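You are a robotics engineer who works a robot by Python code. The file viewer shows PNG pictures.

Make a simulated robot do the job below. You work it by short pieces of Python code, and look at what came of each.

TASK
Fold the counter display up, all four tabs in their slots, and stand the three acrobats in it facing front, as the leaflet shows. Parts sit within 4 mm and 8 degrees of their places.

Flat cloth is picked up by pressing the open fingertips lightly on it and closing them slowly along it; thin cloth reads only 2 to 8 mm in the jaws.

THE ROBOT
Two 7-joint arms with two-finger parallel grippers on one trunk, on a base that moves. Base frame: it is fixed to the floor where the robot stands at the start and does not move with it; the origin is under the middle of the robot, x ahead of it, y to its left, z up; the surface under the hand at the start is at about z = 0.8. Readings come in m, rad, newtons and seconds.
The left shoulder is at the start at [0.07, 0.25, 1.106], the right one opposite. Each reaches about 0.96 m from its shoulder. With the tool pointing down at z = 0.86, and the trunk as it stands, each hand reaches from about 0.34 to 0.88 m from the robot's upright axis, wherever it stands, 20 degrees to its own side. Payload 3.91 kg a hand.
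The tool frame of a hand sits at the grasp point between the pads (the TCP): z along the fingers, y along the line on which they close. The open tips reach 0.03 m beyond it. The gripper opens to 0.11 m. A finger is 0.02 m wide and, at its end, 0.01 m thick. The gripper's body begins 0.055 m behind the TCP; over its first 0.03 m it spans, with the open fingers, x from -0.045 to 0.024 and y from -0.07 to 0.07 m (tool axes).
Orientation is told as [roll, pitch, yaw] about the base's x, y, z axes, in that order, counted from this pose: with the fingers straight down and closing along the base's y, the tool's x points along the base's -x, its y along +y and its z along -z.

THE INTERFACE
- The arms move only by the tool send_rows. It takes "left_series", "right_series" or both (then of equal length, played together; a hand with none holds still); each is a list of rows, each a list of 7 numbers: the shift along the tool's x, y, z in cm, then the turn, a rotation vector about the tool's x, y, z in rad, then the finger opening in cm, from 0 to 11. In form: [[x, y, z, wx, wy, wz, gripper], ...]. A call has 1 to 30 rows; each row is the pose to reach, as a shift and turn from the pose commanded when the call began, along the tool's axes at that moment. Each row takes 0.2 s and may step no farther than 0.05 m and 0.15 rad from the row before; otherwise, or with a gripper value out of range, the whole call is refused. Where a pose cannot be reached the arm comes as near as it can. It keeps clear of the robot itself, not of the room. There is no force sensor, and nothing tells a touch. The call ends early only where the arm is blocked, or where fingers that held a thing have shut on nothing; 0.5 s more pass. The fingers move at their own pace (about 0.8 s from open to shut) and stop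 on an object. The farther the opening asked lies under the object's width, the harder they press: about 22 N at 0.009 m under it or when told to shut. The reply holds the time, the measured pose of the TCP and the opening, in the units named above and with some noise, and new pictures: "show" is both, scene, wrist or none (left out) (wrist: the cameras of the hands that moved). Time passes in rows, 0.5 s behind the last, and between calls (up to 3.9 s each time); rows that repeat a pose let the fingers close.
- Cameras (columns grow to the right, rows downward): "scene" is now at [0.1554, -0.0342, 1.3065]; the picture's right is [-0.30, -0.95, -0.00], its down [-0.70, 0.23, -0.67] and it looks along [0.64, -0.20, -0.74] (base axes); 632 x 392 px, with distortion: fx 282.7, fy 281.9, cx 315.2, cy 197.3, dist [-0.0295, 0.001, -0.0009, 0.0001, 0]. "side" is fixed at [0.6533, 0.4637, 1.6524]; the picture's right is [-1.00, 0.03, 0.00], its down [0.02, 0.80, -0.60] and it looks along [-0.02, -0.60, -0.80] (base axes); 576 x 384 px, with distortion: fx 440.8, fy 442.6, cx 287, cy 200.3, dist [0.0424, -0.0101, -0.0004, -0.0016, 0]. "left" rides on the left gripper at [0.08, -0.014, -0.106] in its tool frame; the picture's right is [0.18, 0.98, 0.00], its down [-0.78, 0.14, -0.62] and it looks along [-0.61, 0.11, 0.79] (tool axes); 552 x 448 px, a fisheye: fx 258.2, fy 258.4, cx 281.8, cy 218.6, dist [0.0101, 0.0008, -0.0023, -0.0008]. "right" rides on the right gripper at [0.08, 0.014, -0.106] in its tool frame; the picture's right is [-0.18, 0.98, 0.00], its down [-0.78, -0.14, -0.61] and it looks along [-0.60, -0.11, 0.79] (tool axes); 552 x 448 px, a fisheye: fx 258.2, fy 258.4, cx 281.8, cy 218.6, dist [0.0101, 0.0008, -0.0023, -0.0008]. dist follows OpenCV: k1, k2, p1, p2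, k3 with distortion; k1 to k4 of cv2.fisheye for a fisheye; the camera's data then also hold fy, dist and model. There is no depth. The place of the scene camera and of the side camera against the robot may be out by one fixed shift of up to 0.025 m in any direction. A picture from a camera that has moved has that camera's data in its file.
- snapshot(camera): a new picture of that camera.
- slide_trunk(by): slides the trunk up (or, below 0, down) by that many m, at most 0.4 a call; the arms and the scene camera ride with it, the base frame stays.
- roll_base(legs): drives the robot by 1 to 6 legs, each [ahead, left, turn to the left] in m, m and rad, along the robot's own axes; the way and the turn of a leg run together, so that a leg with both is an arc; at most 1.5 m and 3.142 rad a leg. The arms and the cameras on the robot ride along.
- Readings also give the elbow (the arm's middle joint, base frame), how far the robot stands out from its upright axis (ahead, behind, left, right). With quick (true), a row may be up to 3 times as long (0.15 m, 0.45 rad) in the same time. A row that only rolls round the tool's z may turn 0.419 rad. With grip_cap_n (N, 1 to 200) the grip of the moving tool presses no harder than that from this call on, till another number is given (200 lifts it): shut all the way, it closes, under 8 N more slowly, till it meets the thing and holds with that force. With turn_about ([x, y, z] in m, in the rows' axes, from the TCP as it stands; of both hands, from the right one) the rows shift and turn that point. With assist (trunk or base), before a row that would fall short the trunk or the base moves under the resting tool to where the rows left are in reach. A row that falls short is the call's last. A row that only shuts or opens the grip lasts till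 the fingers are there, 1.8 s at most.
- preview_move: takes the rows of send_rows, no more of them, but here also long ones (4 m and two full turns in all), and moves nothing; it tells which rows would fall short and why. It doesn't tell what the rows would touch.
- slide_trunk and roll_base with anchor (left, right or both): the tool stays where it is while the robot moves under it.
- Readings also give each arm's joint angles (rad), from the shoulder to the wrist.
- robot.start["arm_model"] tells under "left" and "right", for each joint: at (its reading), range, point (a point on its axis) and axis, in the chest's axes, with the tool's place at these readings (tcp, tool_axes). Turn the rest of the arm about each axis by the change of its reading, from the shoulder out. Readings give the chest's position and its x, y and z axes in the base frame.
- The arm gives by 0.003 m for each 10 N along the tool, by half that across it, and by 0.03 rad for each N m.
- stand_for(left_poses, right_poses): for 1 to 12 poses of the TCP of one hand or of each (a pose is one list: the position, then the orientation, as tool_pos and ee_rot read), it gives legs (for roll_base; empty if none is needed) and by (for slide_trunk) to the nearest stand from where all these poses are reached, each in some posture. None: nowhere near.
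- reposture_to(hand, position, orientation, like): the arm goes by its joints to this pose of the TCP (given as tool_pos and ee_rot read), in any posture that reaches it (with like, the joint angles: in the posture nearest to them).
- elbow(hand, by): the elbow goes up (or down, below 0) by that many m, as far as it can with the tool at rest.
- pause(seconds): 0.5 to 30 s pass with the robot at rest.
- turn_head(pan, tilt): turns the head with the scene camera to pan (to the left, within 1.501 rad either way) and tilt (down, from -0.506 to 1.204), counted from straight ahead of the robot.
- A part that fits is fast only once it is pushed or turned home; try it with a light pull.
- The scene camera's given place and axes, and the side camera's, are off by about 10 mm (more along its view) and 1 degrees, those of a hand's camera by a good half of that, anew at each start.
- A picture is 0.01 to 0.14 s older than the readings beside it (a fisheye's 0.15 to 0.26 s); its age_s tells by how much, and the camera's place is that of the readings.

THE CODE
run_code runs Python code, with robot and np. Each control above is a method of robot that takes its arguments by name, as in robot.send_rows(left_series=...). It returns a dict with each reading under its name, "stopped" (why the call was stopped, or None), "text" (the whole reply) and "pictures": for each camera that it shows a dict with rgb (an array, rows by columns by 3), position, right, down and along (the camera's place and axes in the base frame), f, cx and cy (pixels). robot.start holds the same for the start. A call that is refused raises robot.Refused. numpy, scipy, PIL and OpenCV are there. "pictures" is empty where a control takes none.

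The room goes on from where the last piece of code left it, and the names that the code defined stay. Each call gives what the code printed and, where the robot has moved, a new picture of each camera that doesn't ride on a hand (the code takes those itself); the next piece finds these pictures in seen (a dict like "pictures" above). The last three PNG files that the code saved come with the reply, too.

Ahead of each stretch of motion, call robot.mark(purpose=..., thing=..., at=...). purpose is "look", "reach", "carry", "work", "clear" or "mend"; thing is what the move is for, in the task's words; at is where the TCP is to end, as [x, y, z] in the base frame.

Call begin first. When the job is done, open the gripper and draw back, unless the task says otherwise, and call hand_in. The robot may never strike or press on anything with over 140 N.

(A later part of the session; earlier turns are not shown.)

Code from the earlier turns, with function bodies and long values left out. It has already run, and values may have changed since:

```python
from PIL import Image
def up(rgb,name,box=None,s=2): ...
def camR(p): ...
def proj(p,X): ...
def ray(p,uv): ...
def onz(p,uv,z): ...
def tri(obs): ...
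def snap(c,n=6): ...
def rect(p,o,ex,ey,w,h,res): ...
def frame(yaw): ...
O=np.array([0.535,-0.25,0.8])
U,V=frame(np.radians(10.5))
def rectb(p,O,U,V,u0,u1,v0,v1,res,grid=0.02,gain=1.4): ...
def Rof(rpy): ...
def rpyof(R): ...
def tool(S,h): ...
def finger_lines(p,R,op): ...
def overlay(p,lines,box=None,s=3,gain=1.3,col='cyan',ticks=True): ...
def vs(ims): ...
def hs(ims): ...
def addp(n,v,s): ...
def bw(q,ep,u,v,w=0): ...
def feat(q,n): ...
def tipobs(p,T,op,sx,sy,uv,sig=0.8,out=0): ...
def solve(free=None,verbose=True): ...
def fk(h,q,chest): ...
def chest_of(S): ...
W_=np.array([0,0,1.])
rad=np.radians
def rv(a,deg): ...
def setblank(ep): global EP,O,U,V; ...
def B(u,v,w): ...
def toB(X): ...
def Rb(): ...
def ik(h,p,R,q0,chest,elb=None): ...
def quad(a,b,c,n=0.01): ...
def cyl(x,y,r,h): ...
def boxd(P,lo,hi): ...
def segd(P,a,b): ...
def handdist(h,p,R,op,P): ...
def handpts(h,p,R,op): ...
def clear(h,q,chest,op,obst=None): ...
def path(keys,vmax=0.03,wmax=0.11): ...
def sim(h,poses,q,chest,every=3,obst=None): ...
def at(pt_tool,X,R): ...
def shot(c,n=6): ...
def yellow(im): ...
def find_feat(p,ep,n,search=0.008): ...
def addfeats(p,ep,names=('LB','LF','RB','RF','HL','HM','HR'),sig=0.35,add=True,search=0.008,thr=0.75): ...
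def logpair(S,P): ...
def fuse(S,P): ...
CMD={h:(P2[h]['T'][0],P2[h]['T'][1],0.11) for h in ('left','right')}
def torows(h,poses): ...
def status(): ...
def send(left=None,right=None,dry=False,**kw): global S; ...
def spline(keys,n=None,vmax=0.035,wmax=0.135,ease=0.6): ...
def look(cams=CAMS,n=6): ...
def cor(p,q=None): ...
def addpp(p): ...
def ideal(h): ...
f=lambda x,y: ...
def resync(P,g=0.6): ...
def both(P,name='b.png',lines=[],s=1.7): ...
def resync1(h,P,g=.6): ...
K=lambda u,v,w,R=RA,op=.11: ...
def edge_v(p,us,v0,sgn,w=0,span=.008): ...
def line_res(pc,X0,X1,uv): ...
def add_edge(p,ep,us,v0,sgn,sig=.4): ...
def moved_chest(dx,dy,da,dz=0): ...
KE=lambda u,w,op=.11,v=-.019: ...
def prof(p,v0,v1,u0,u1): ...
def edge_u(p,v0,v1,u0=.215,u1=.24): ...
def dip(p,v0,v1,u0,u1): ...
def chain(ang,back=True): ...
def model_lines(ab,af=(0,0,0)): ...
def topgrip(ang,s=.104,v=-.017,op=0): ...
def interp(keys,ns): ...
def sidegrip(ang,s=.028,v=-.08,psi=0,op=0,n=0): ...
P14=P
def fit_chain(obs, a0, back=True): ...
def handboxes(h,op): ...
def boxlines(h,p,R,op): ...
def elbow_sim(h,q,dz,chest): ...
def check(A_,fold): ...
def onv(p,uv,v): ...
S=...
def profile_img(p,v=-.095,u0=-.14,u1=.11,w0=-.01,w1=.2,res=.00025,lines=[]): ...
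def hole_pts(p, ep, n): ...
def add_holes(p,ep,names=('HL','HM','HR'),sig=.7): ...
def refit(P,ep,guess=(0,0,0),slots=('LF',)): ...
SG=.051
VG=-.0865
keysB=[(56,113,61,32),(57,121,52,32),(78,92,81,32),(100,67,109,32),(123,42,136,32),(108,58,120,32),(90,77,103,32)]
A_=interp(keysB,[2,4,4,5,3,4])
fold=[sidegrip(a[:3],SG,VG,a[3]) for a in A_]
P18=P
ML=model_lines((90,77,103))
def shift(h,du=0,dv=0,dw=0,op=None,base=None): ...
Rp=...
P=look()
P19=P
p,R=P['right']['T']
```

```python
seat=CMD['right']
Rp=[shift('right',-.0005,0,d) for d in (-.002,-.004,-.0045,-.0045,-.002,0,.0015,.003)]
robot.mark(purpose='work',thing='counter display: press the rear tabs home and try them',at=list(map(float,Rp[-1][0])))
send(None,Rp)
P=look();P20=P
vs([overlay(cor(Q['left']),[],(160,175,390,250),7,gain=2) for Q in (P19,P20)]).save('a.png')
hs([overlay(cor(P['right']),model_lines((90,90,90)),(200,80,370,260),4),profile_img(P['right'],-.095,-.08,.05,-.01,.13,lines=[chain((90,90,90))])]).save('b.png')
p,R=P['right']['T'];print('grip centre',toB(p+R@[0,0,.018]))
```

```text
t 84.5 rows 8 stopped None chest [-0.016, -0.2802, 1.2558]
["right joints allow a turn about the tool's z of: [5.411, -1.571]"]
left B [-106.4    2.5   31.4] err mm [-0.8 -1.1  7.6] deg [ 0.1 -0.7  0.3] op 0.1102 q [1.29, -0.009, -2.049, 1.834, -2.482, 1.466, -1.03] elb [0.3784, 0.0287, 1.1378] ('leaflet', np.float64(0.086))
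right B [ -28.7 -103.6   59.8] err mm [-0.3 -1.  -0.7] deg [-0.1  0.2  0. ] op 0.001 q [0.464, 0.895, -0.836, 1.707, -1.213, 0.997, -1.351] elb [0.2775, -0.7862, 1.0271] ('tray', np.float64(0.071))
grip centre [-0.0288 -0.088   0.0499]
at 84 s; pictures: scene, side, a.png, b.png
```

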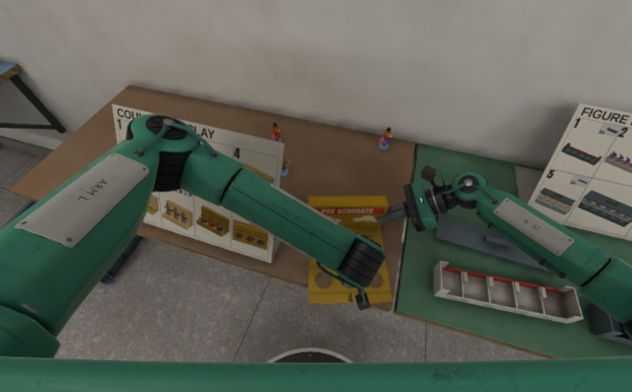

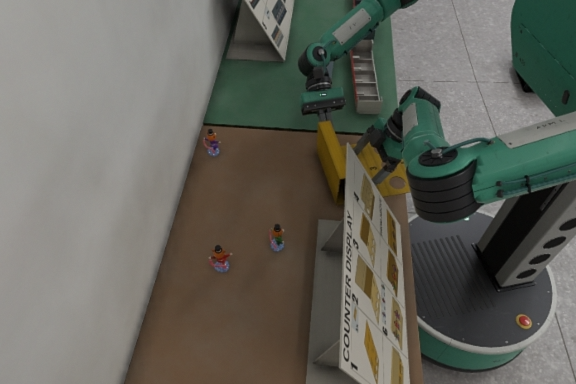

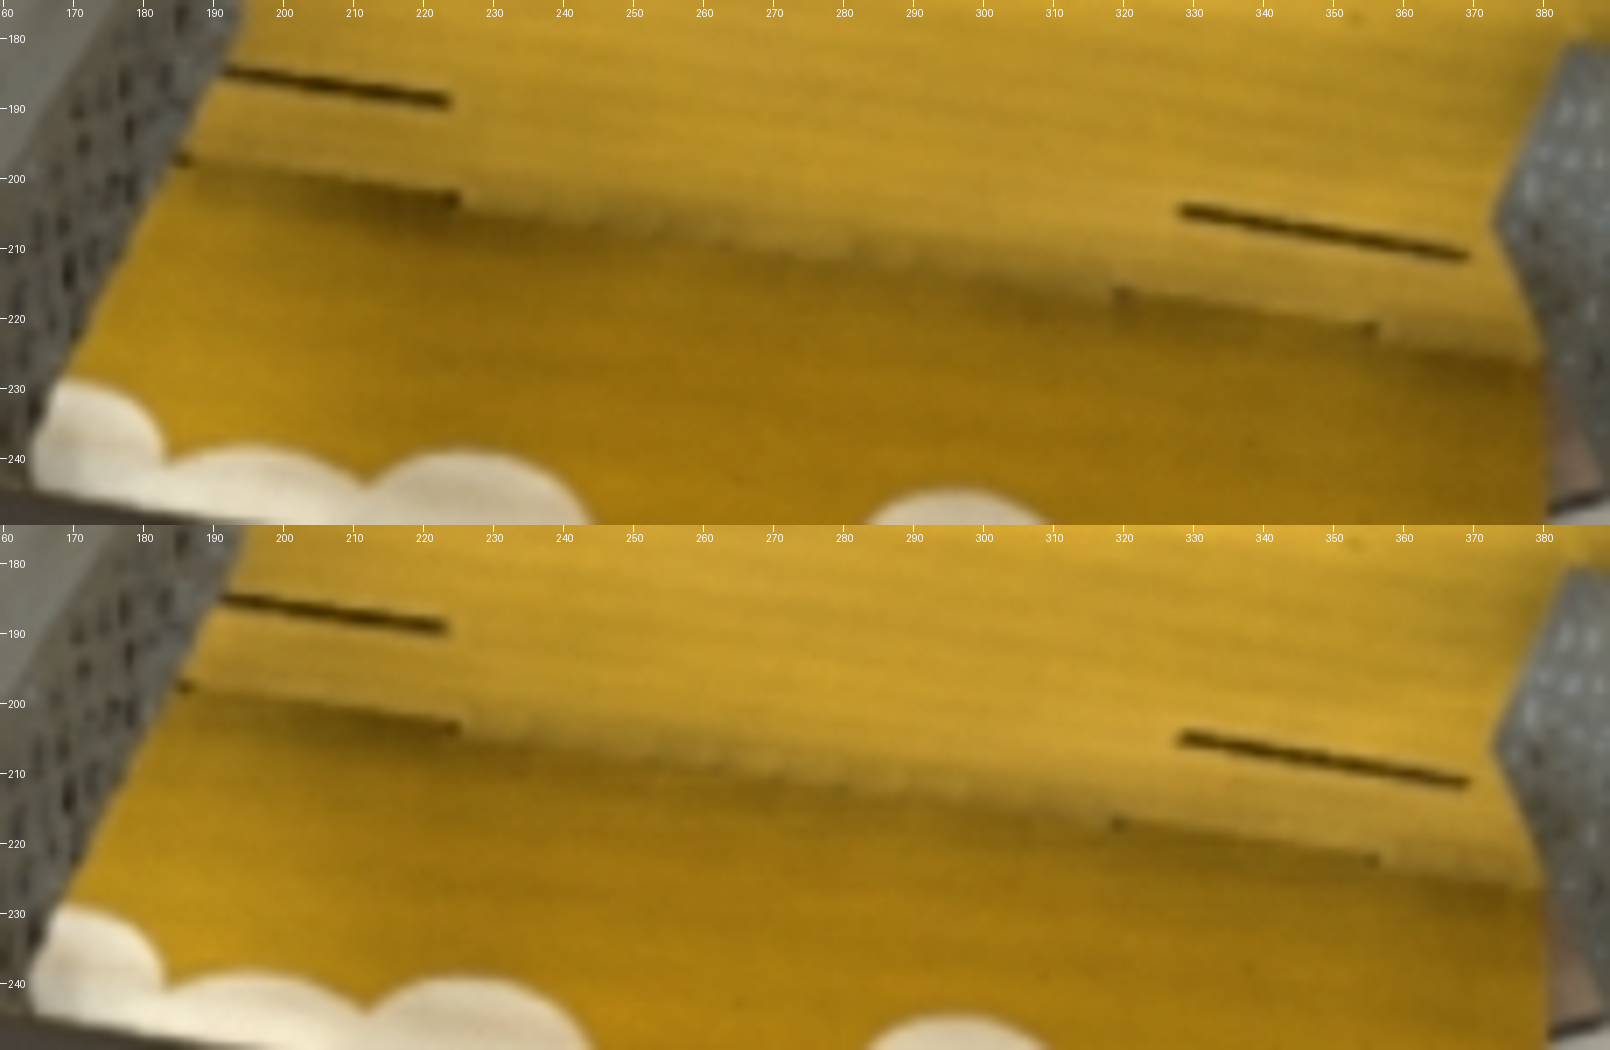

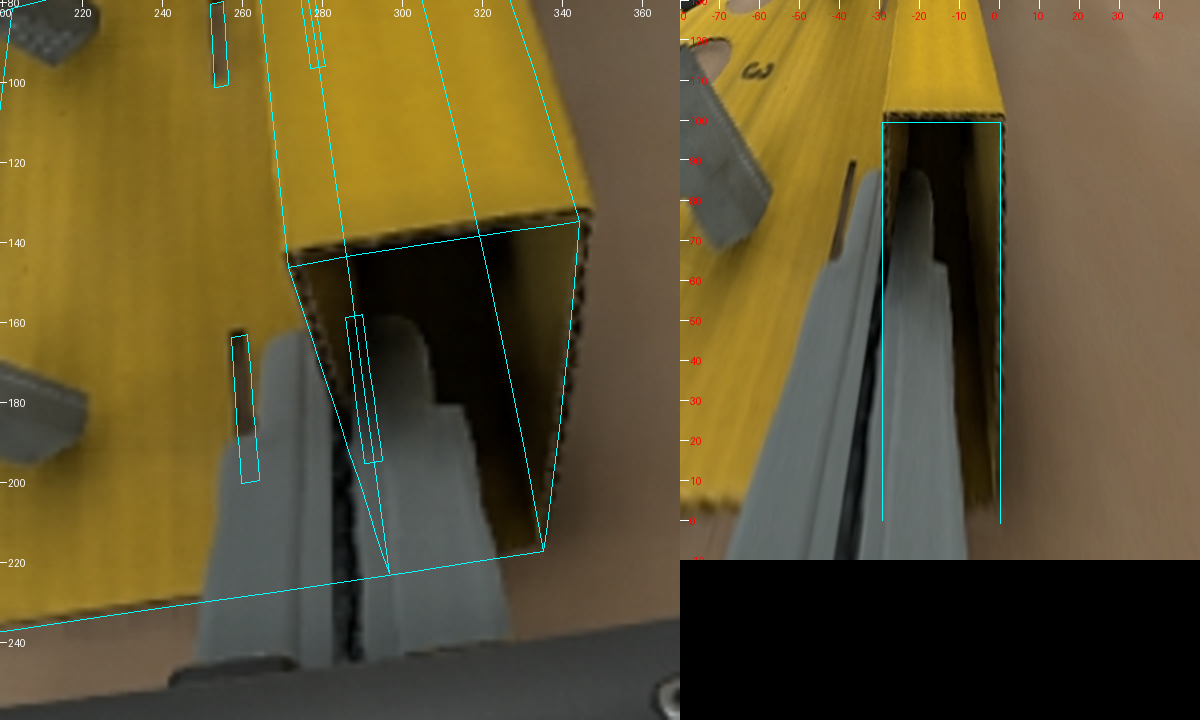

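```python
setblank('b4')
a=profile_img(P14['right'],-.095,-.02,.12,0,.18,lines=[chain((47,0,56))]);b=profile_img(P14['right'],.095,-.02,.12,0,.18,lines=[chain((47,0,56))]);c=profile_img(P14['side'],.095,-.02,.12,0,.18,lines=[chain((47,0,56))])
hs([a,b,c]).save('a.png')
setblank('b6')
hs([Image.fromarray(rectb(cor(P[c]),O,U,V,-0.26,-0.04,-0.12,0.13,0.0004,grid=.01)) for c in ('right','scene')]).save('b.png')
overlay(cor(P['right']),model_lines((90,90,90)),(0,0,400,290),3).save('c.png')
```

```text
at 84 s; pictures: a.png, b.png, c.png
```

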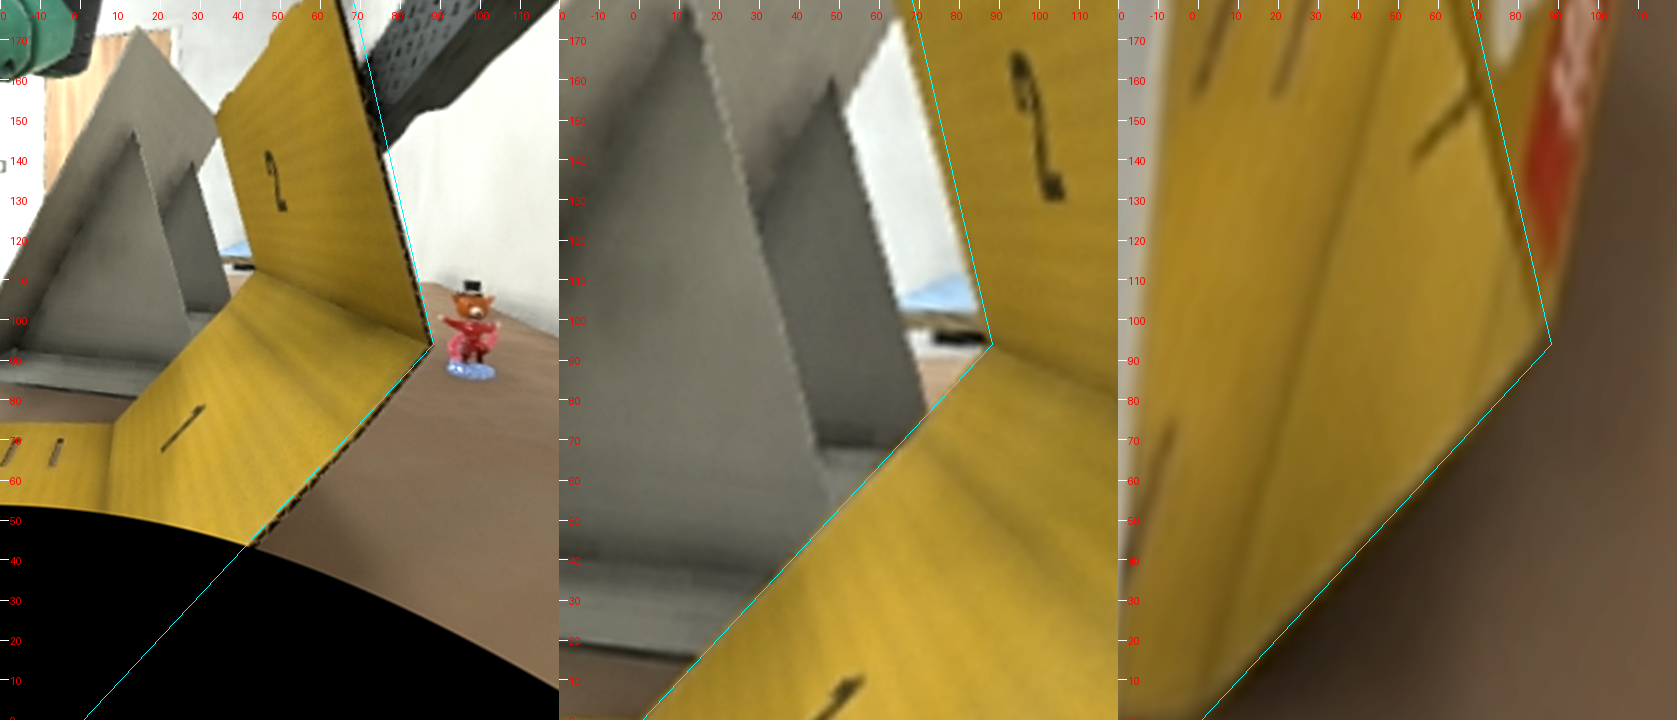

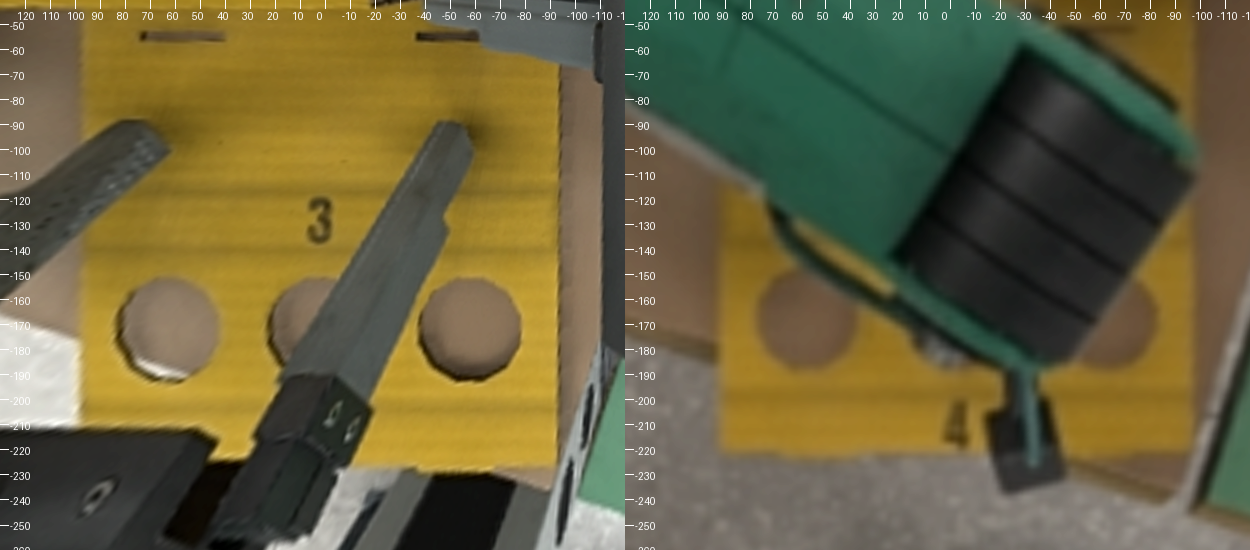

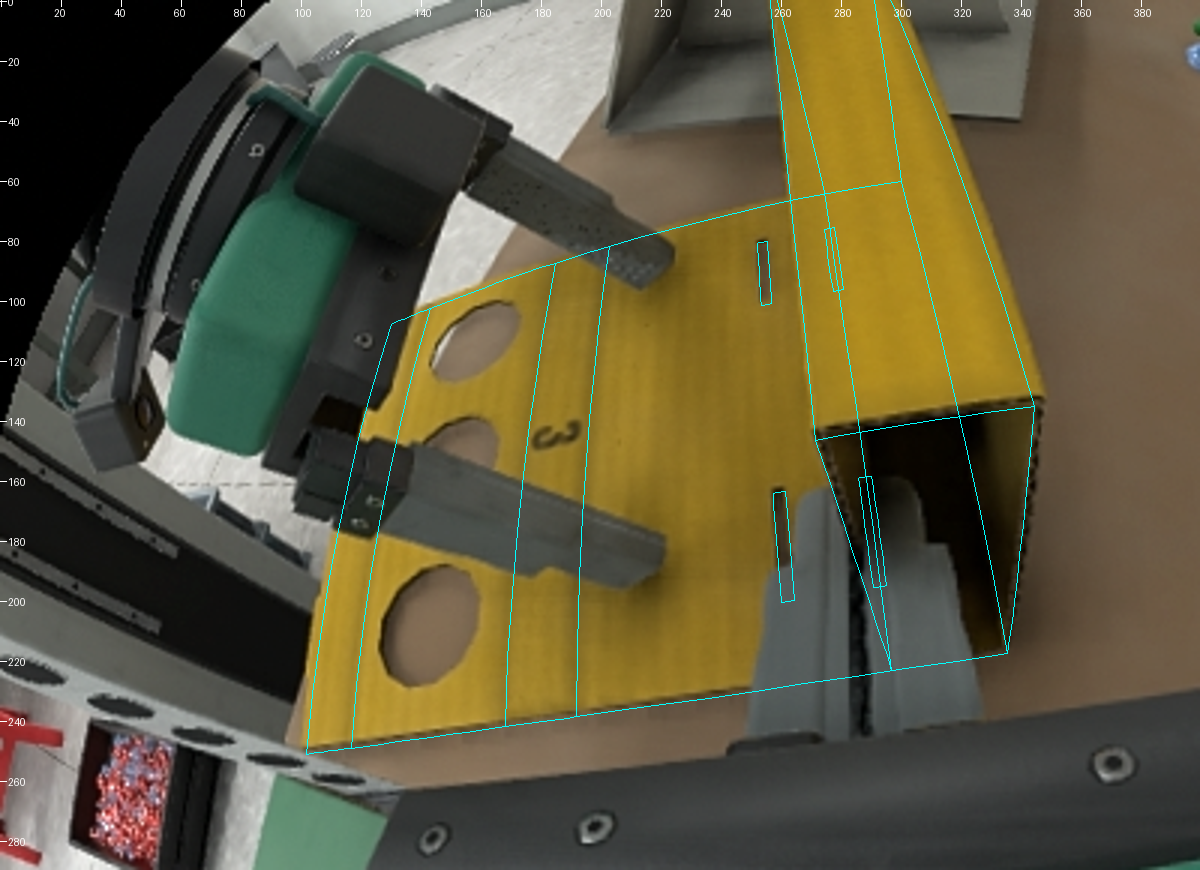

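```python
RF=lambda phi:rv(V,-phi)@rv(W_,90)@Rb()
G=.04;AA=.0215;FH=np.array([-.2015,-.0003]);VF=.03
from scipy.optimize import brentq
def fork(th,out=.0005):
    c=FH+(.0222+out)*np.array([-np.cos(rad(th)),np.sin(rad(th))])+.0008*np.array([-np.sin(rad(th)),-np.cos(rad(th))])
    phi=brentq(lambda f:c[1]-AA*np.cos(rad(f))+(G+.001)*np.sin(rad(f))-.0015,-20,60)
    R=RF(phi);return at([0,G/2+.0005,.03-AA],B(c[0],VF,c[1]),R),R,G
def nearedge(u,w,phi,op=G,v=VF):
    R=RF(phi);return at([0,op/2+.0005,.03],B(u,v,w),R),R,op
f0=fork(0);pre=(f0[0]-U*.006+W_*.005,f0[1],G)
c=CMD['left'];pl=cor(P['left'])['T'][0]
Lp=spline([c,(c[0]+W_*.035-U*.02,c[1]@rv([0,0,1],-8),.09,2),(f0[0]-U*.005+W_*.04,f0[1]@rv([0,0,1],15),G),pre+(3,)],vmax=.025)
Lf=[fork(t) for t in (0,8,18,30,42,55,68)]+[nearedge(-.205,.006,-3),nearedge(-.2,.0095,-8),nearedge(-.196,.0105,-10),nearedge(-.193,.0105,-10)]
q=sim('left',Lp+Lf,S['left_joint angles'],chest_of(S),3)
print([round(toB(handpts('left',*k))[:,2].min(),3) for k in Lp])
print([np.round(toB(k[0]+k[1]@[0,G/2,.03])*1000) for k in Lf])
RH=handpts('right',*P['right']['T'],0)
print(min(handdist('left',*k,RH).min() for k in Lp+Lf))
send(Lp+Lf,None,dry=True)
```

```text
0 [ 0.414 -0.292  0.834] [ 1.28 -0.01 -2.04  1.83 -2.47  1.46 -1.02] err 0.00 elb [0.38 0.03 1.13] ('leaflet', np.float64(0.085))
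3 [ 0.387 -0.297  0.86 ] [ 1.24  0.01 -1.96  1.93 -2.5   1.59 -0.77] err 0.00 elb [0.37 0.03 1.12] ('leaflet', np.float64(0.088))
6 [ 0.347 -0.294  0.86 ] [ 1.11  0.04 -1.91  2.01 -2.61  1.73 -0.41] err 0.00 elb [0.35 0.04 1.07] ('leaflet', np.float64(0.084))
9 [ 0.314 -0.289  0.859] [ 0.97  0.07 -1.87  2.07 -2.73  1.85 -0.08] err 0.00 elb [0.32 0.05 1.03] ('leaflet', np.float64(0.088))
12 [ 0.304 -0.287  0.853] [ 0.86  0.1  -1.81  2.08 -2.84  1.9   0.18] err 0.00 elb [0.29 0.05 0.99] ('leaflet', np.float64(0.096))
15 [ 0.304 -0.287  0.823] [ 0.85  0.1  -1.86  2.02 -2.86  1.83  0.38] err 0.00 elb [0.29 0.05 0.99] ('leaflet', np.float64(0.097))
18 [ 0.313 -0.285  0.823] [ 0.85  0.14 -1.77  2.01 -2.7   1.76  0.32] err 0.00 elb [0.29 0.07 0.99] ('leaflet', np.float64(0.101))
21 [ 0.324 -0.283  0.83 ] [ 0.85  0.17 -1.62  1.95 -2.41  1.7   0.19] err 0.00 elb [0.29 0.08 0.99] ('leaflet', np.float64(0.104))
24 [ 0.344 -0.279  0.838] [ 0.85  0.18 -1.48  1.83 -2.13  1.68  0.03] err 0.00 elb [0.29 0.09 1.  ] ('leaflet', np.float64(0.07))
26 [ 0.352 -0.278  0.838] [ 0.86  0.18 -1.46  1.8  -2.09  1.68 -0.  ] err 0.00 elb [0.29 0.09 1.  ] ('leaflet', np.float64(0.061))
[np.float64(0.0), np.float64(0.016), np.float64(0.024), np.float64(0.021), np.float64(0.019), np.float64(0.017), np.float64(0.016), np.float64(0.015), np.float64(0.015), np.float64(0.015), np.float64(0.015), np.float64(0.015), np.float64(0.01), np.float64(-0.003), np.float64(-0.014), np.float64(-0.02)]
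[array([-213.,   30.,  -19.]), array([-214.,   30.,  -17.]), array([-215.,   30.,  -14.]), array([-215.,   30.,  -10.]), array([-214.,   30.,   -7.]), array([-212.,   30.,   -3.]), array([-209.,   30.,   -1.]), array([-205.,   30.,    6.]), array([-200.,   30.,    9.]), array([-196.,   30.,   10.]), array([-193.,   30.,   10.])]
0.055976761857430606
PREVIEW 27 every row is in reach
at 84 s; pictures: scene, side
```

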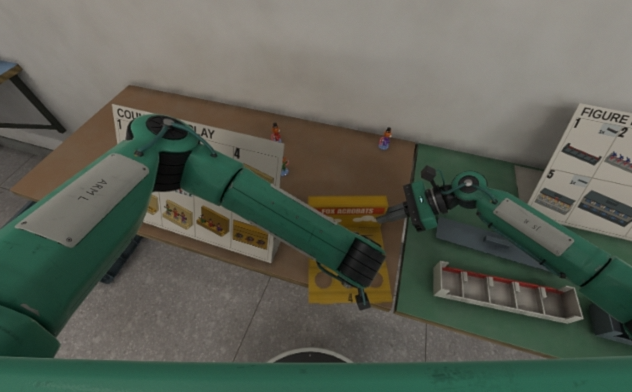

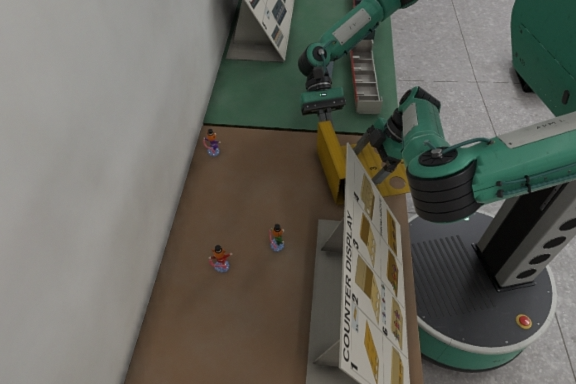

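```python
zt_=f0[1][:,2]
pre=(f0[0]-U*.003-zt_*.003,f0[1],G)
Lp=spline([c,(c[0]+W_*.035-U*.02,c[1]@rv([0,0,1],-8),.09,2),(f0[0]-U*.005-zt_*.04,f0[1]@rv([0,0,1],10),G),(f0[0]-U*.005-zt_*.022,f0[1],G,1.3),pre+(2,)],vmax=.025)
print([np.round(toB(k[0]+k[1]@[0,G/2,.03])*1000) for k in Lp[-7:]])
Rp=[shift('right',base=seat,du=-.0005,dw=d) for d in (0,-.0035)]
robot.mark(purpose='reach',thing='counter display: front flap 4',at=list(map(float,pre[0])))
send(Lp,Rp)
P=look();P21=P;both(P,lines=model_lines((90,90,90)))
hs([Image.fromarray(rectb(cor(P[c]),O,U,V,-0.26,-0.02,-0.12,0.13,0.0003,grid=.01)) for c in ('left','right')]).save('a.png')
```

```text
[array([-230.,   36.,   19.]), array([-236.,   35.,   17.]), array([-237.,   33.,   14.]), array([-230.,   30.,    1.]), array([-224.,   30.,   -8.]), array([-219.,   30.,  -14.]), array([-217.,   30.,  -17.])]
t 88.1 rows 17 stopped None chest [-0.0165, -0.2809, 1.256]
["left joints allow a turn about the tool's z of: [4.189, -2.618]", "right joints allow a turn about the tool's z of: [5.411, -1.571]"]
left B [-216.5   29.3   23. ] err mm [-1.  -0.7  3.7] deg [ 0.1 -0.5 -0.5] op 0.0421 q [1.211, -0.072, -2.157, 2.032, -2.564, 1.66, 0.777] elb [0.3734, 0.0036, 1.105] ('leaflet', np.float64(0.08))
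right B [ -27.8 -100.8   57.5] err mm [0.7 1.8 3.5] deg [ 0.  -0.2  0. ] op 0.0015 q [0.459, 0.892, -0.836, 1.705, -1.213, 0.991, -1.36] elb [0.276, -0.7866, 1.0247] ('tray', np.float64(0.069))
at 88 s; pictures: scene, side, b.png, a.png
```

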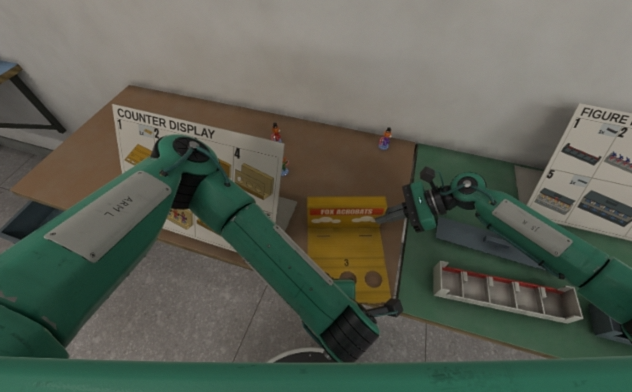

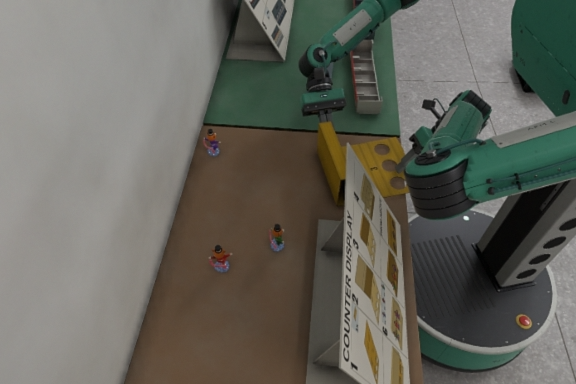

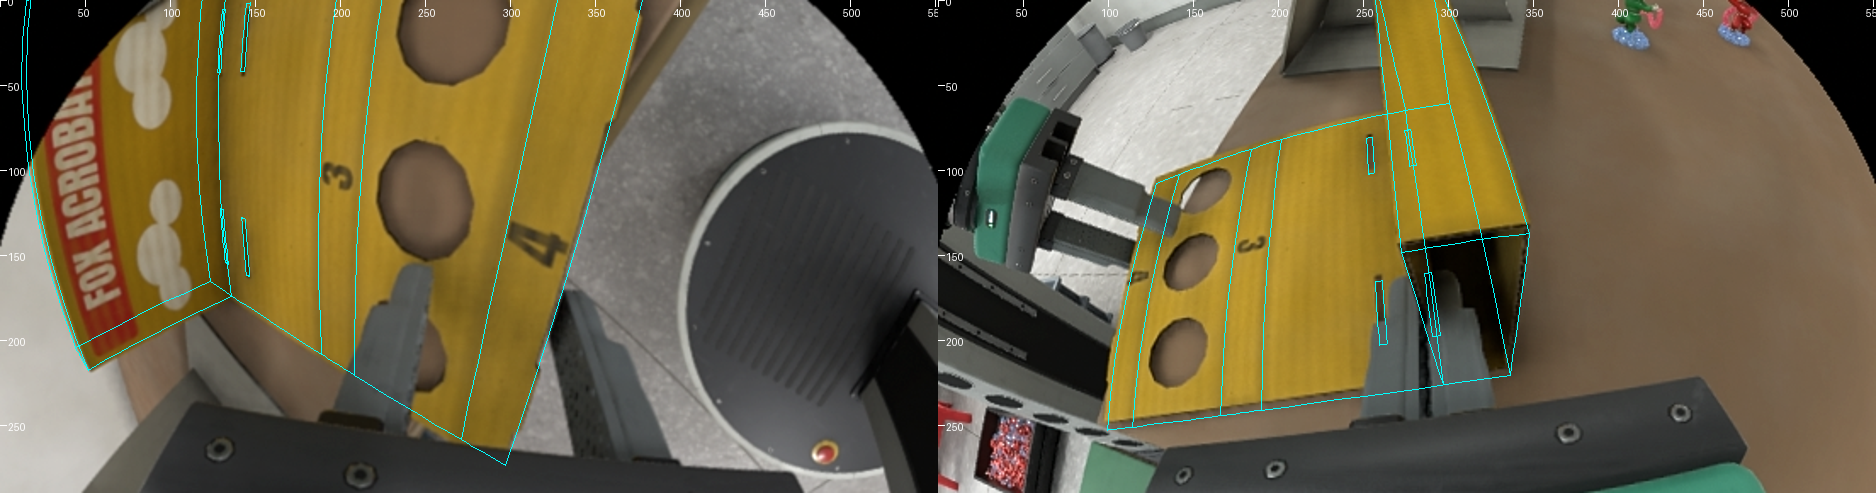

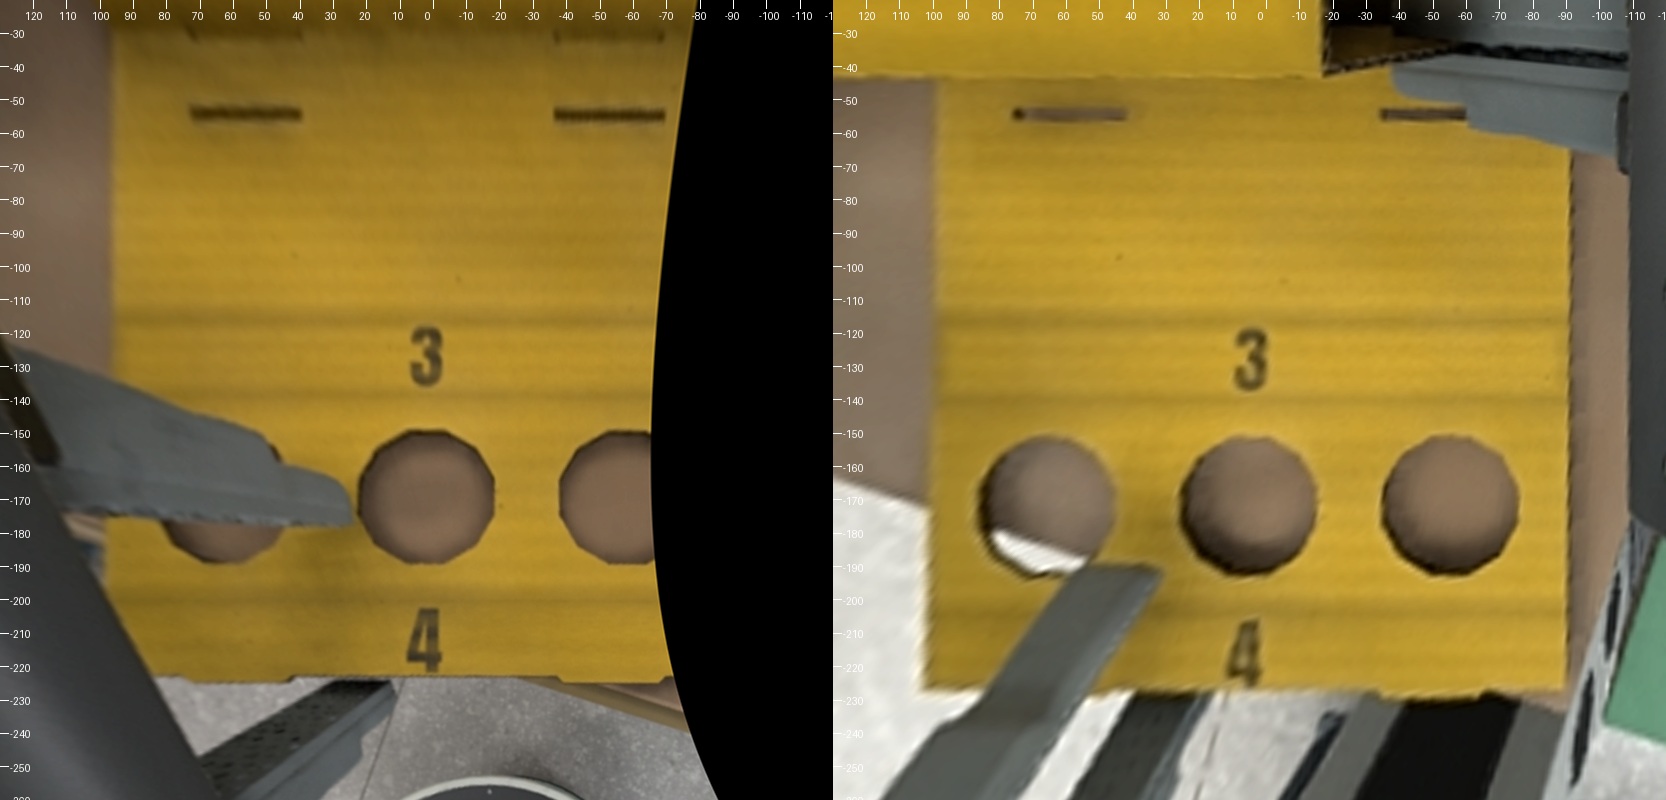

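```python
resync1('left',P,.85)
GE=.0425;FH=np.array([-.2008,-.0003]);VF=.03
def fork(th,out=.0005):
    c=FH+(.0222+out)*np.array([-np.cos(rad(th)),np.sin(rad(th))])+.0008*np.array([-np.sin(rad(th)),-np.cos(rad(th))])
    phi=brentq(lambda f:c[1]-AA*np.cos(rad(f))+GE*np.sin(rad(f))-.0015,-20,60)
    R=RF(phi);return at([0,GE/2,.03-AA],B(c[0],VF,c[1]),R),R,G
def nearedge(u,w,phi,v=VF):
    R=RF(phi);return at([0,GE/2,.03],B(u,v,w),R),R,G
Lf=[fork(t) for t in (1,8,18,30,42,55,68)]+[nearedge(-.205,.005,-3),nearedge(-.2,.009,-8),nearedge(-.196,.0105,-10),nearedge(-.192,.0105,-10),nearedge(-.191,.0105,-10)]
robot.mark(purpose='work',thing='counter display: crease front flap 4',at=list(map(float,Lf[-1][0])))
send(Lf,None)
P=look();P22=P;both(P,lines=model_lines((90,90,90),(0,0,128)))
hs([overlay(cor(P['left']),model_lines((90,90,90),(0,0,128)),(220,120,380,270),5),overlay(cor(P['right']),model_lines((90,90,90),(0,0,128)),(80,180,200,270),7)]).save('a.png')
hs([profile_img(P['right'],-.0935,-.24,-.1,-.02,.06,.0002,[chain((0,0,128),False)]),profile_img(P['left'],.096,-.24,-.1,-.02,.06,.0002,[chain((0,0,128),False)])]).save('c.png')
```

```text
t 90.8 rows 12 stopped None chest [-0.0162, -0.2806, 1.256]
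["left joints allow a turn about the tool's z of: [3.142, -3.316]"]
left B [-165.7   32.1   37.2] err mm [-0.8  2.1  0.8] deg [ 0.1  0.4 -0.1] op 0.0412 q [1.234, 0.155, -1.852, 1.806, -1.799, 1.312, 0.14] elb [0.3623, 0.0915, 1.1188] ('leaflet', np.float64(0.06))
right B [ -27.1 -101.5   57.4] err mm [1.4 1.1 3.4] deg [ 0.  -0.3 -0.8] op 0.0016 q [0.456, 0.894, -0.833, 1.705, -1.216, 0.979, -1.356] elb [0.2787, -0.7865, 1.0266] ('tray', np.float64(0.07))
at 91 s; pictures: scene, side, b.png, a.png, c.png
```

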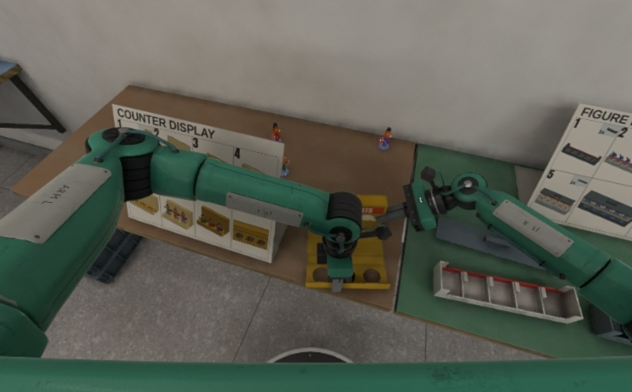

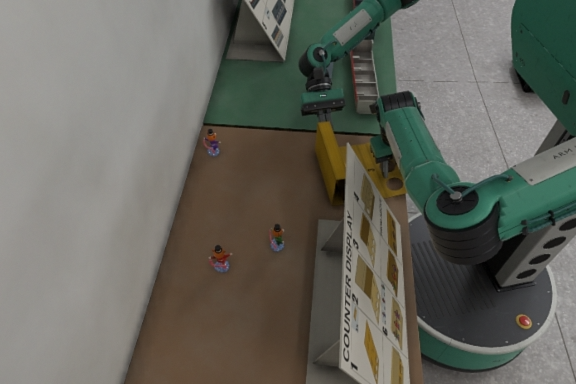

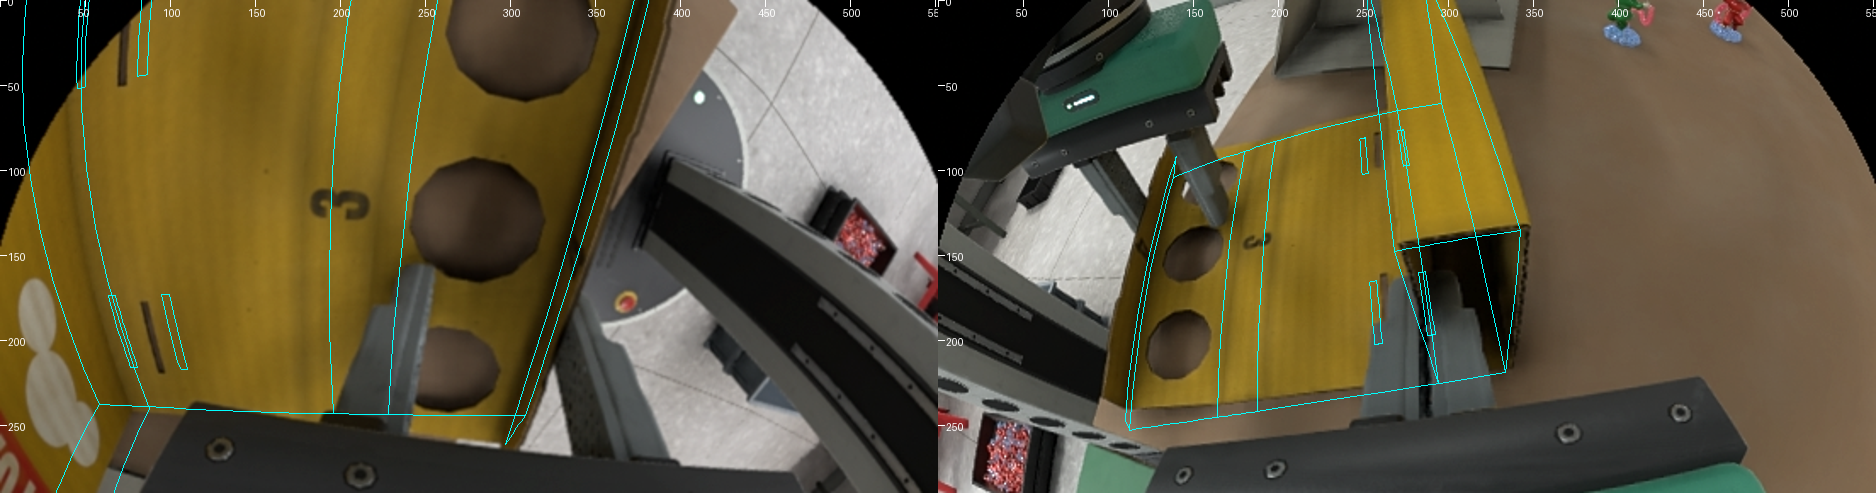

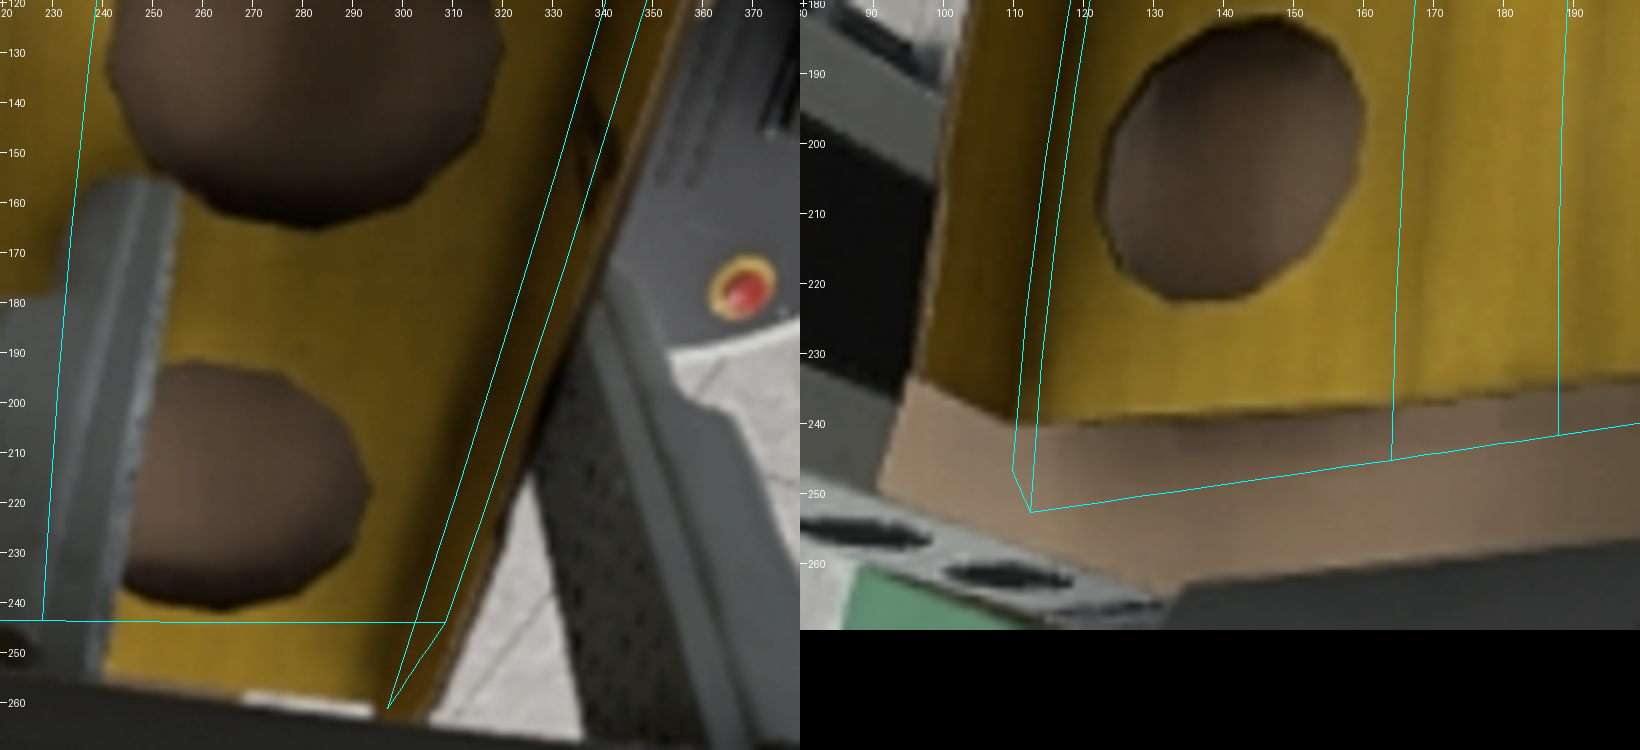

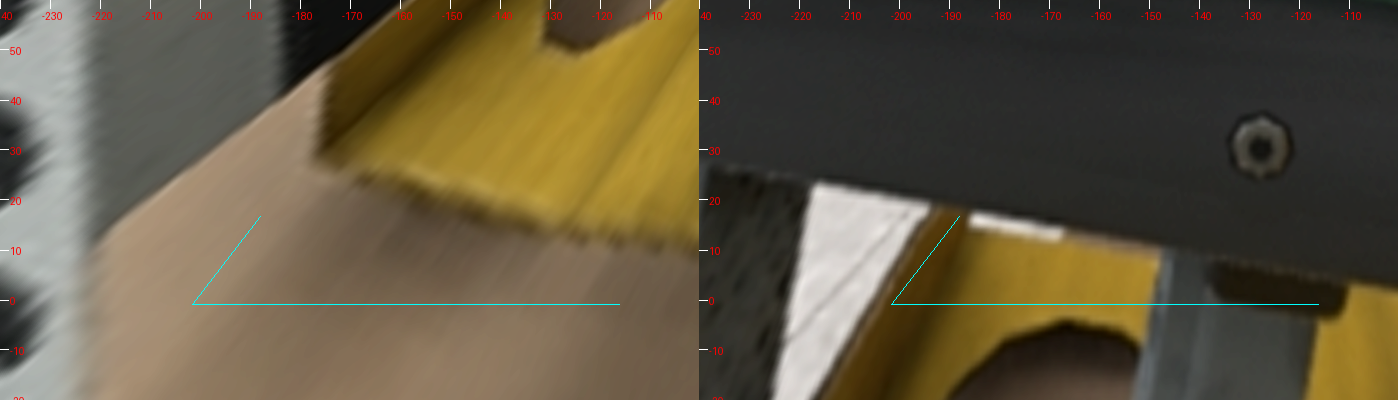

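```python
hs([Image.fromarray(rectb(cor(Q['left']),O,U,V,-0.21,0.02,-0.1,0.13,0.0003,grid=.01,gain=2)) for Q in (P21,P22)]).save('a.png')
hs([overlay(cor(Q['right']),[],(220,40,370,260),5,gain=2) for Q in (P21,P22)]).save('b.png')
hs([overlay(cor(Q['side']),[],(300,110,410,215),7,gain=1.6) for Q in (P21,P22)]).save('c.png')
```

```text
at 91 s; pictures: a.png, b.png, c.png
```

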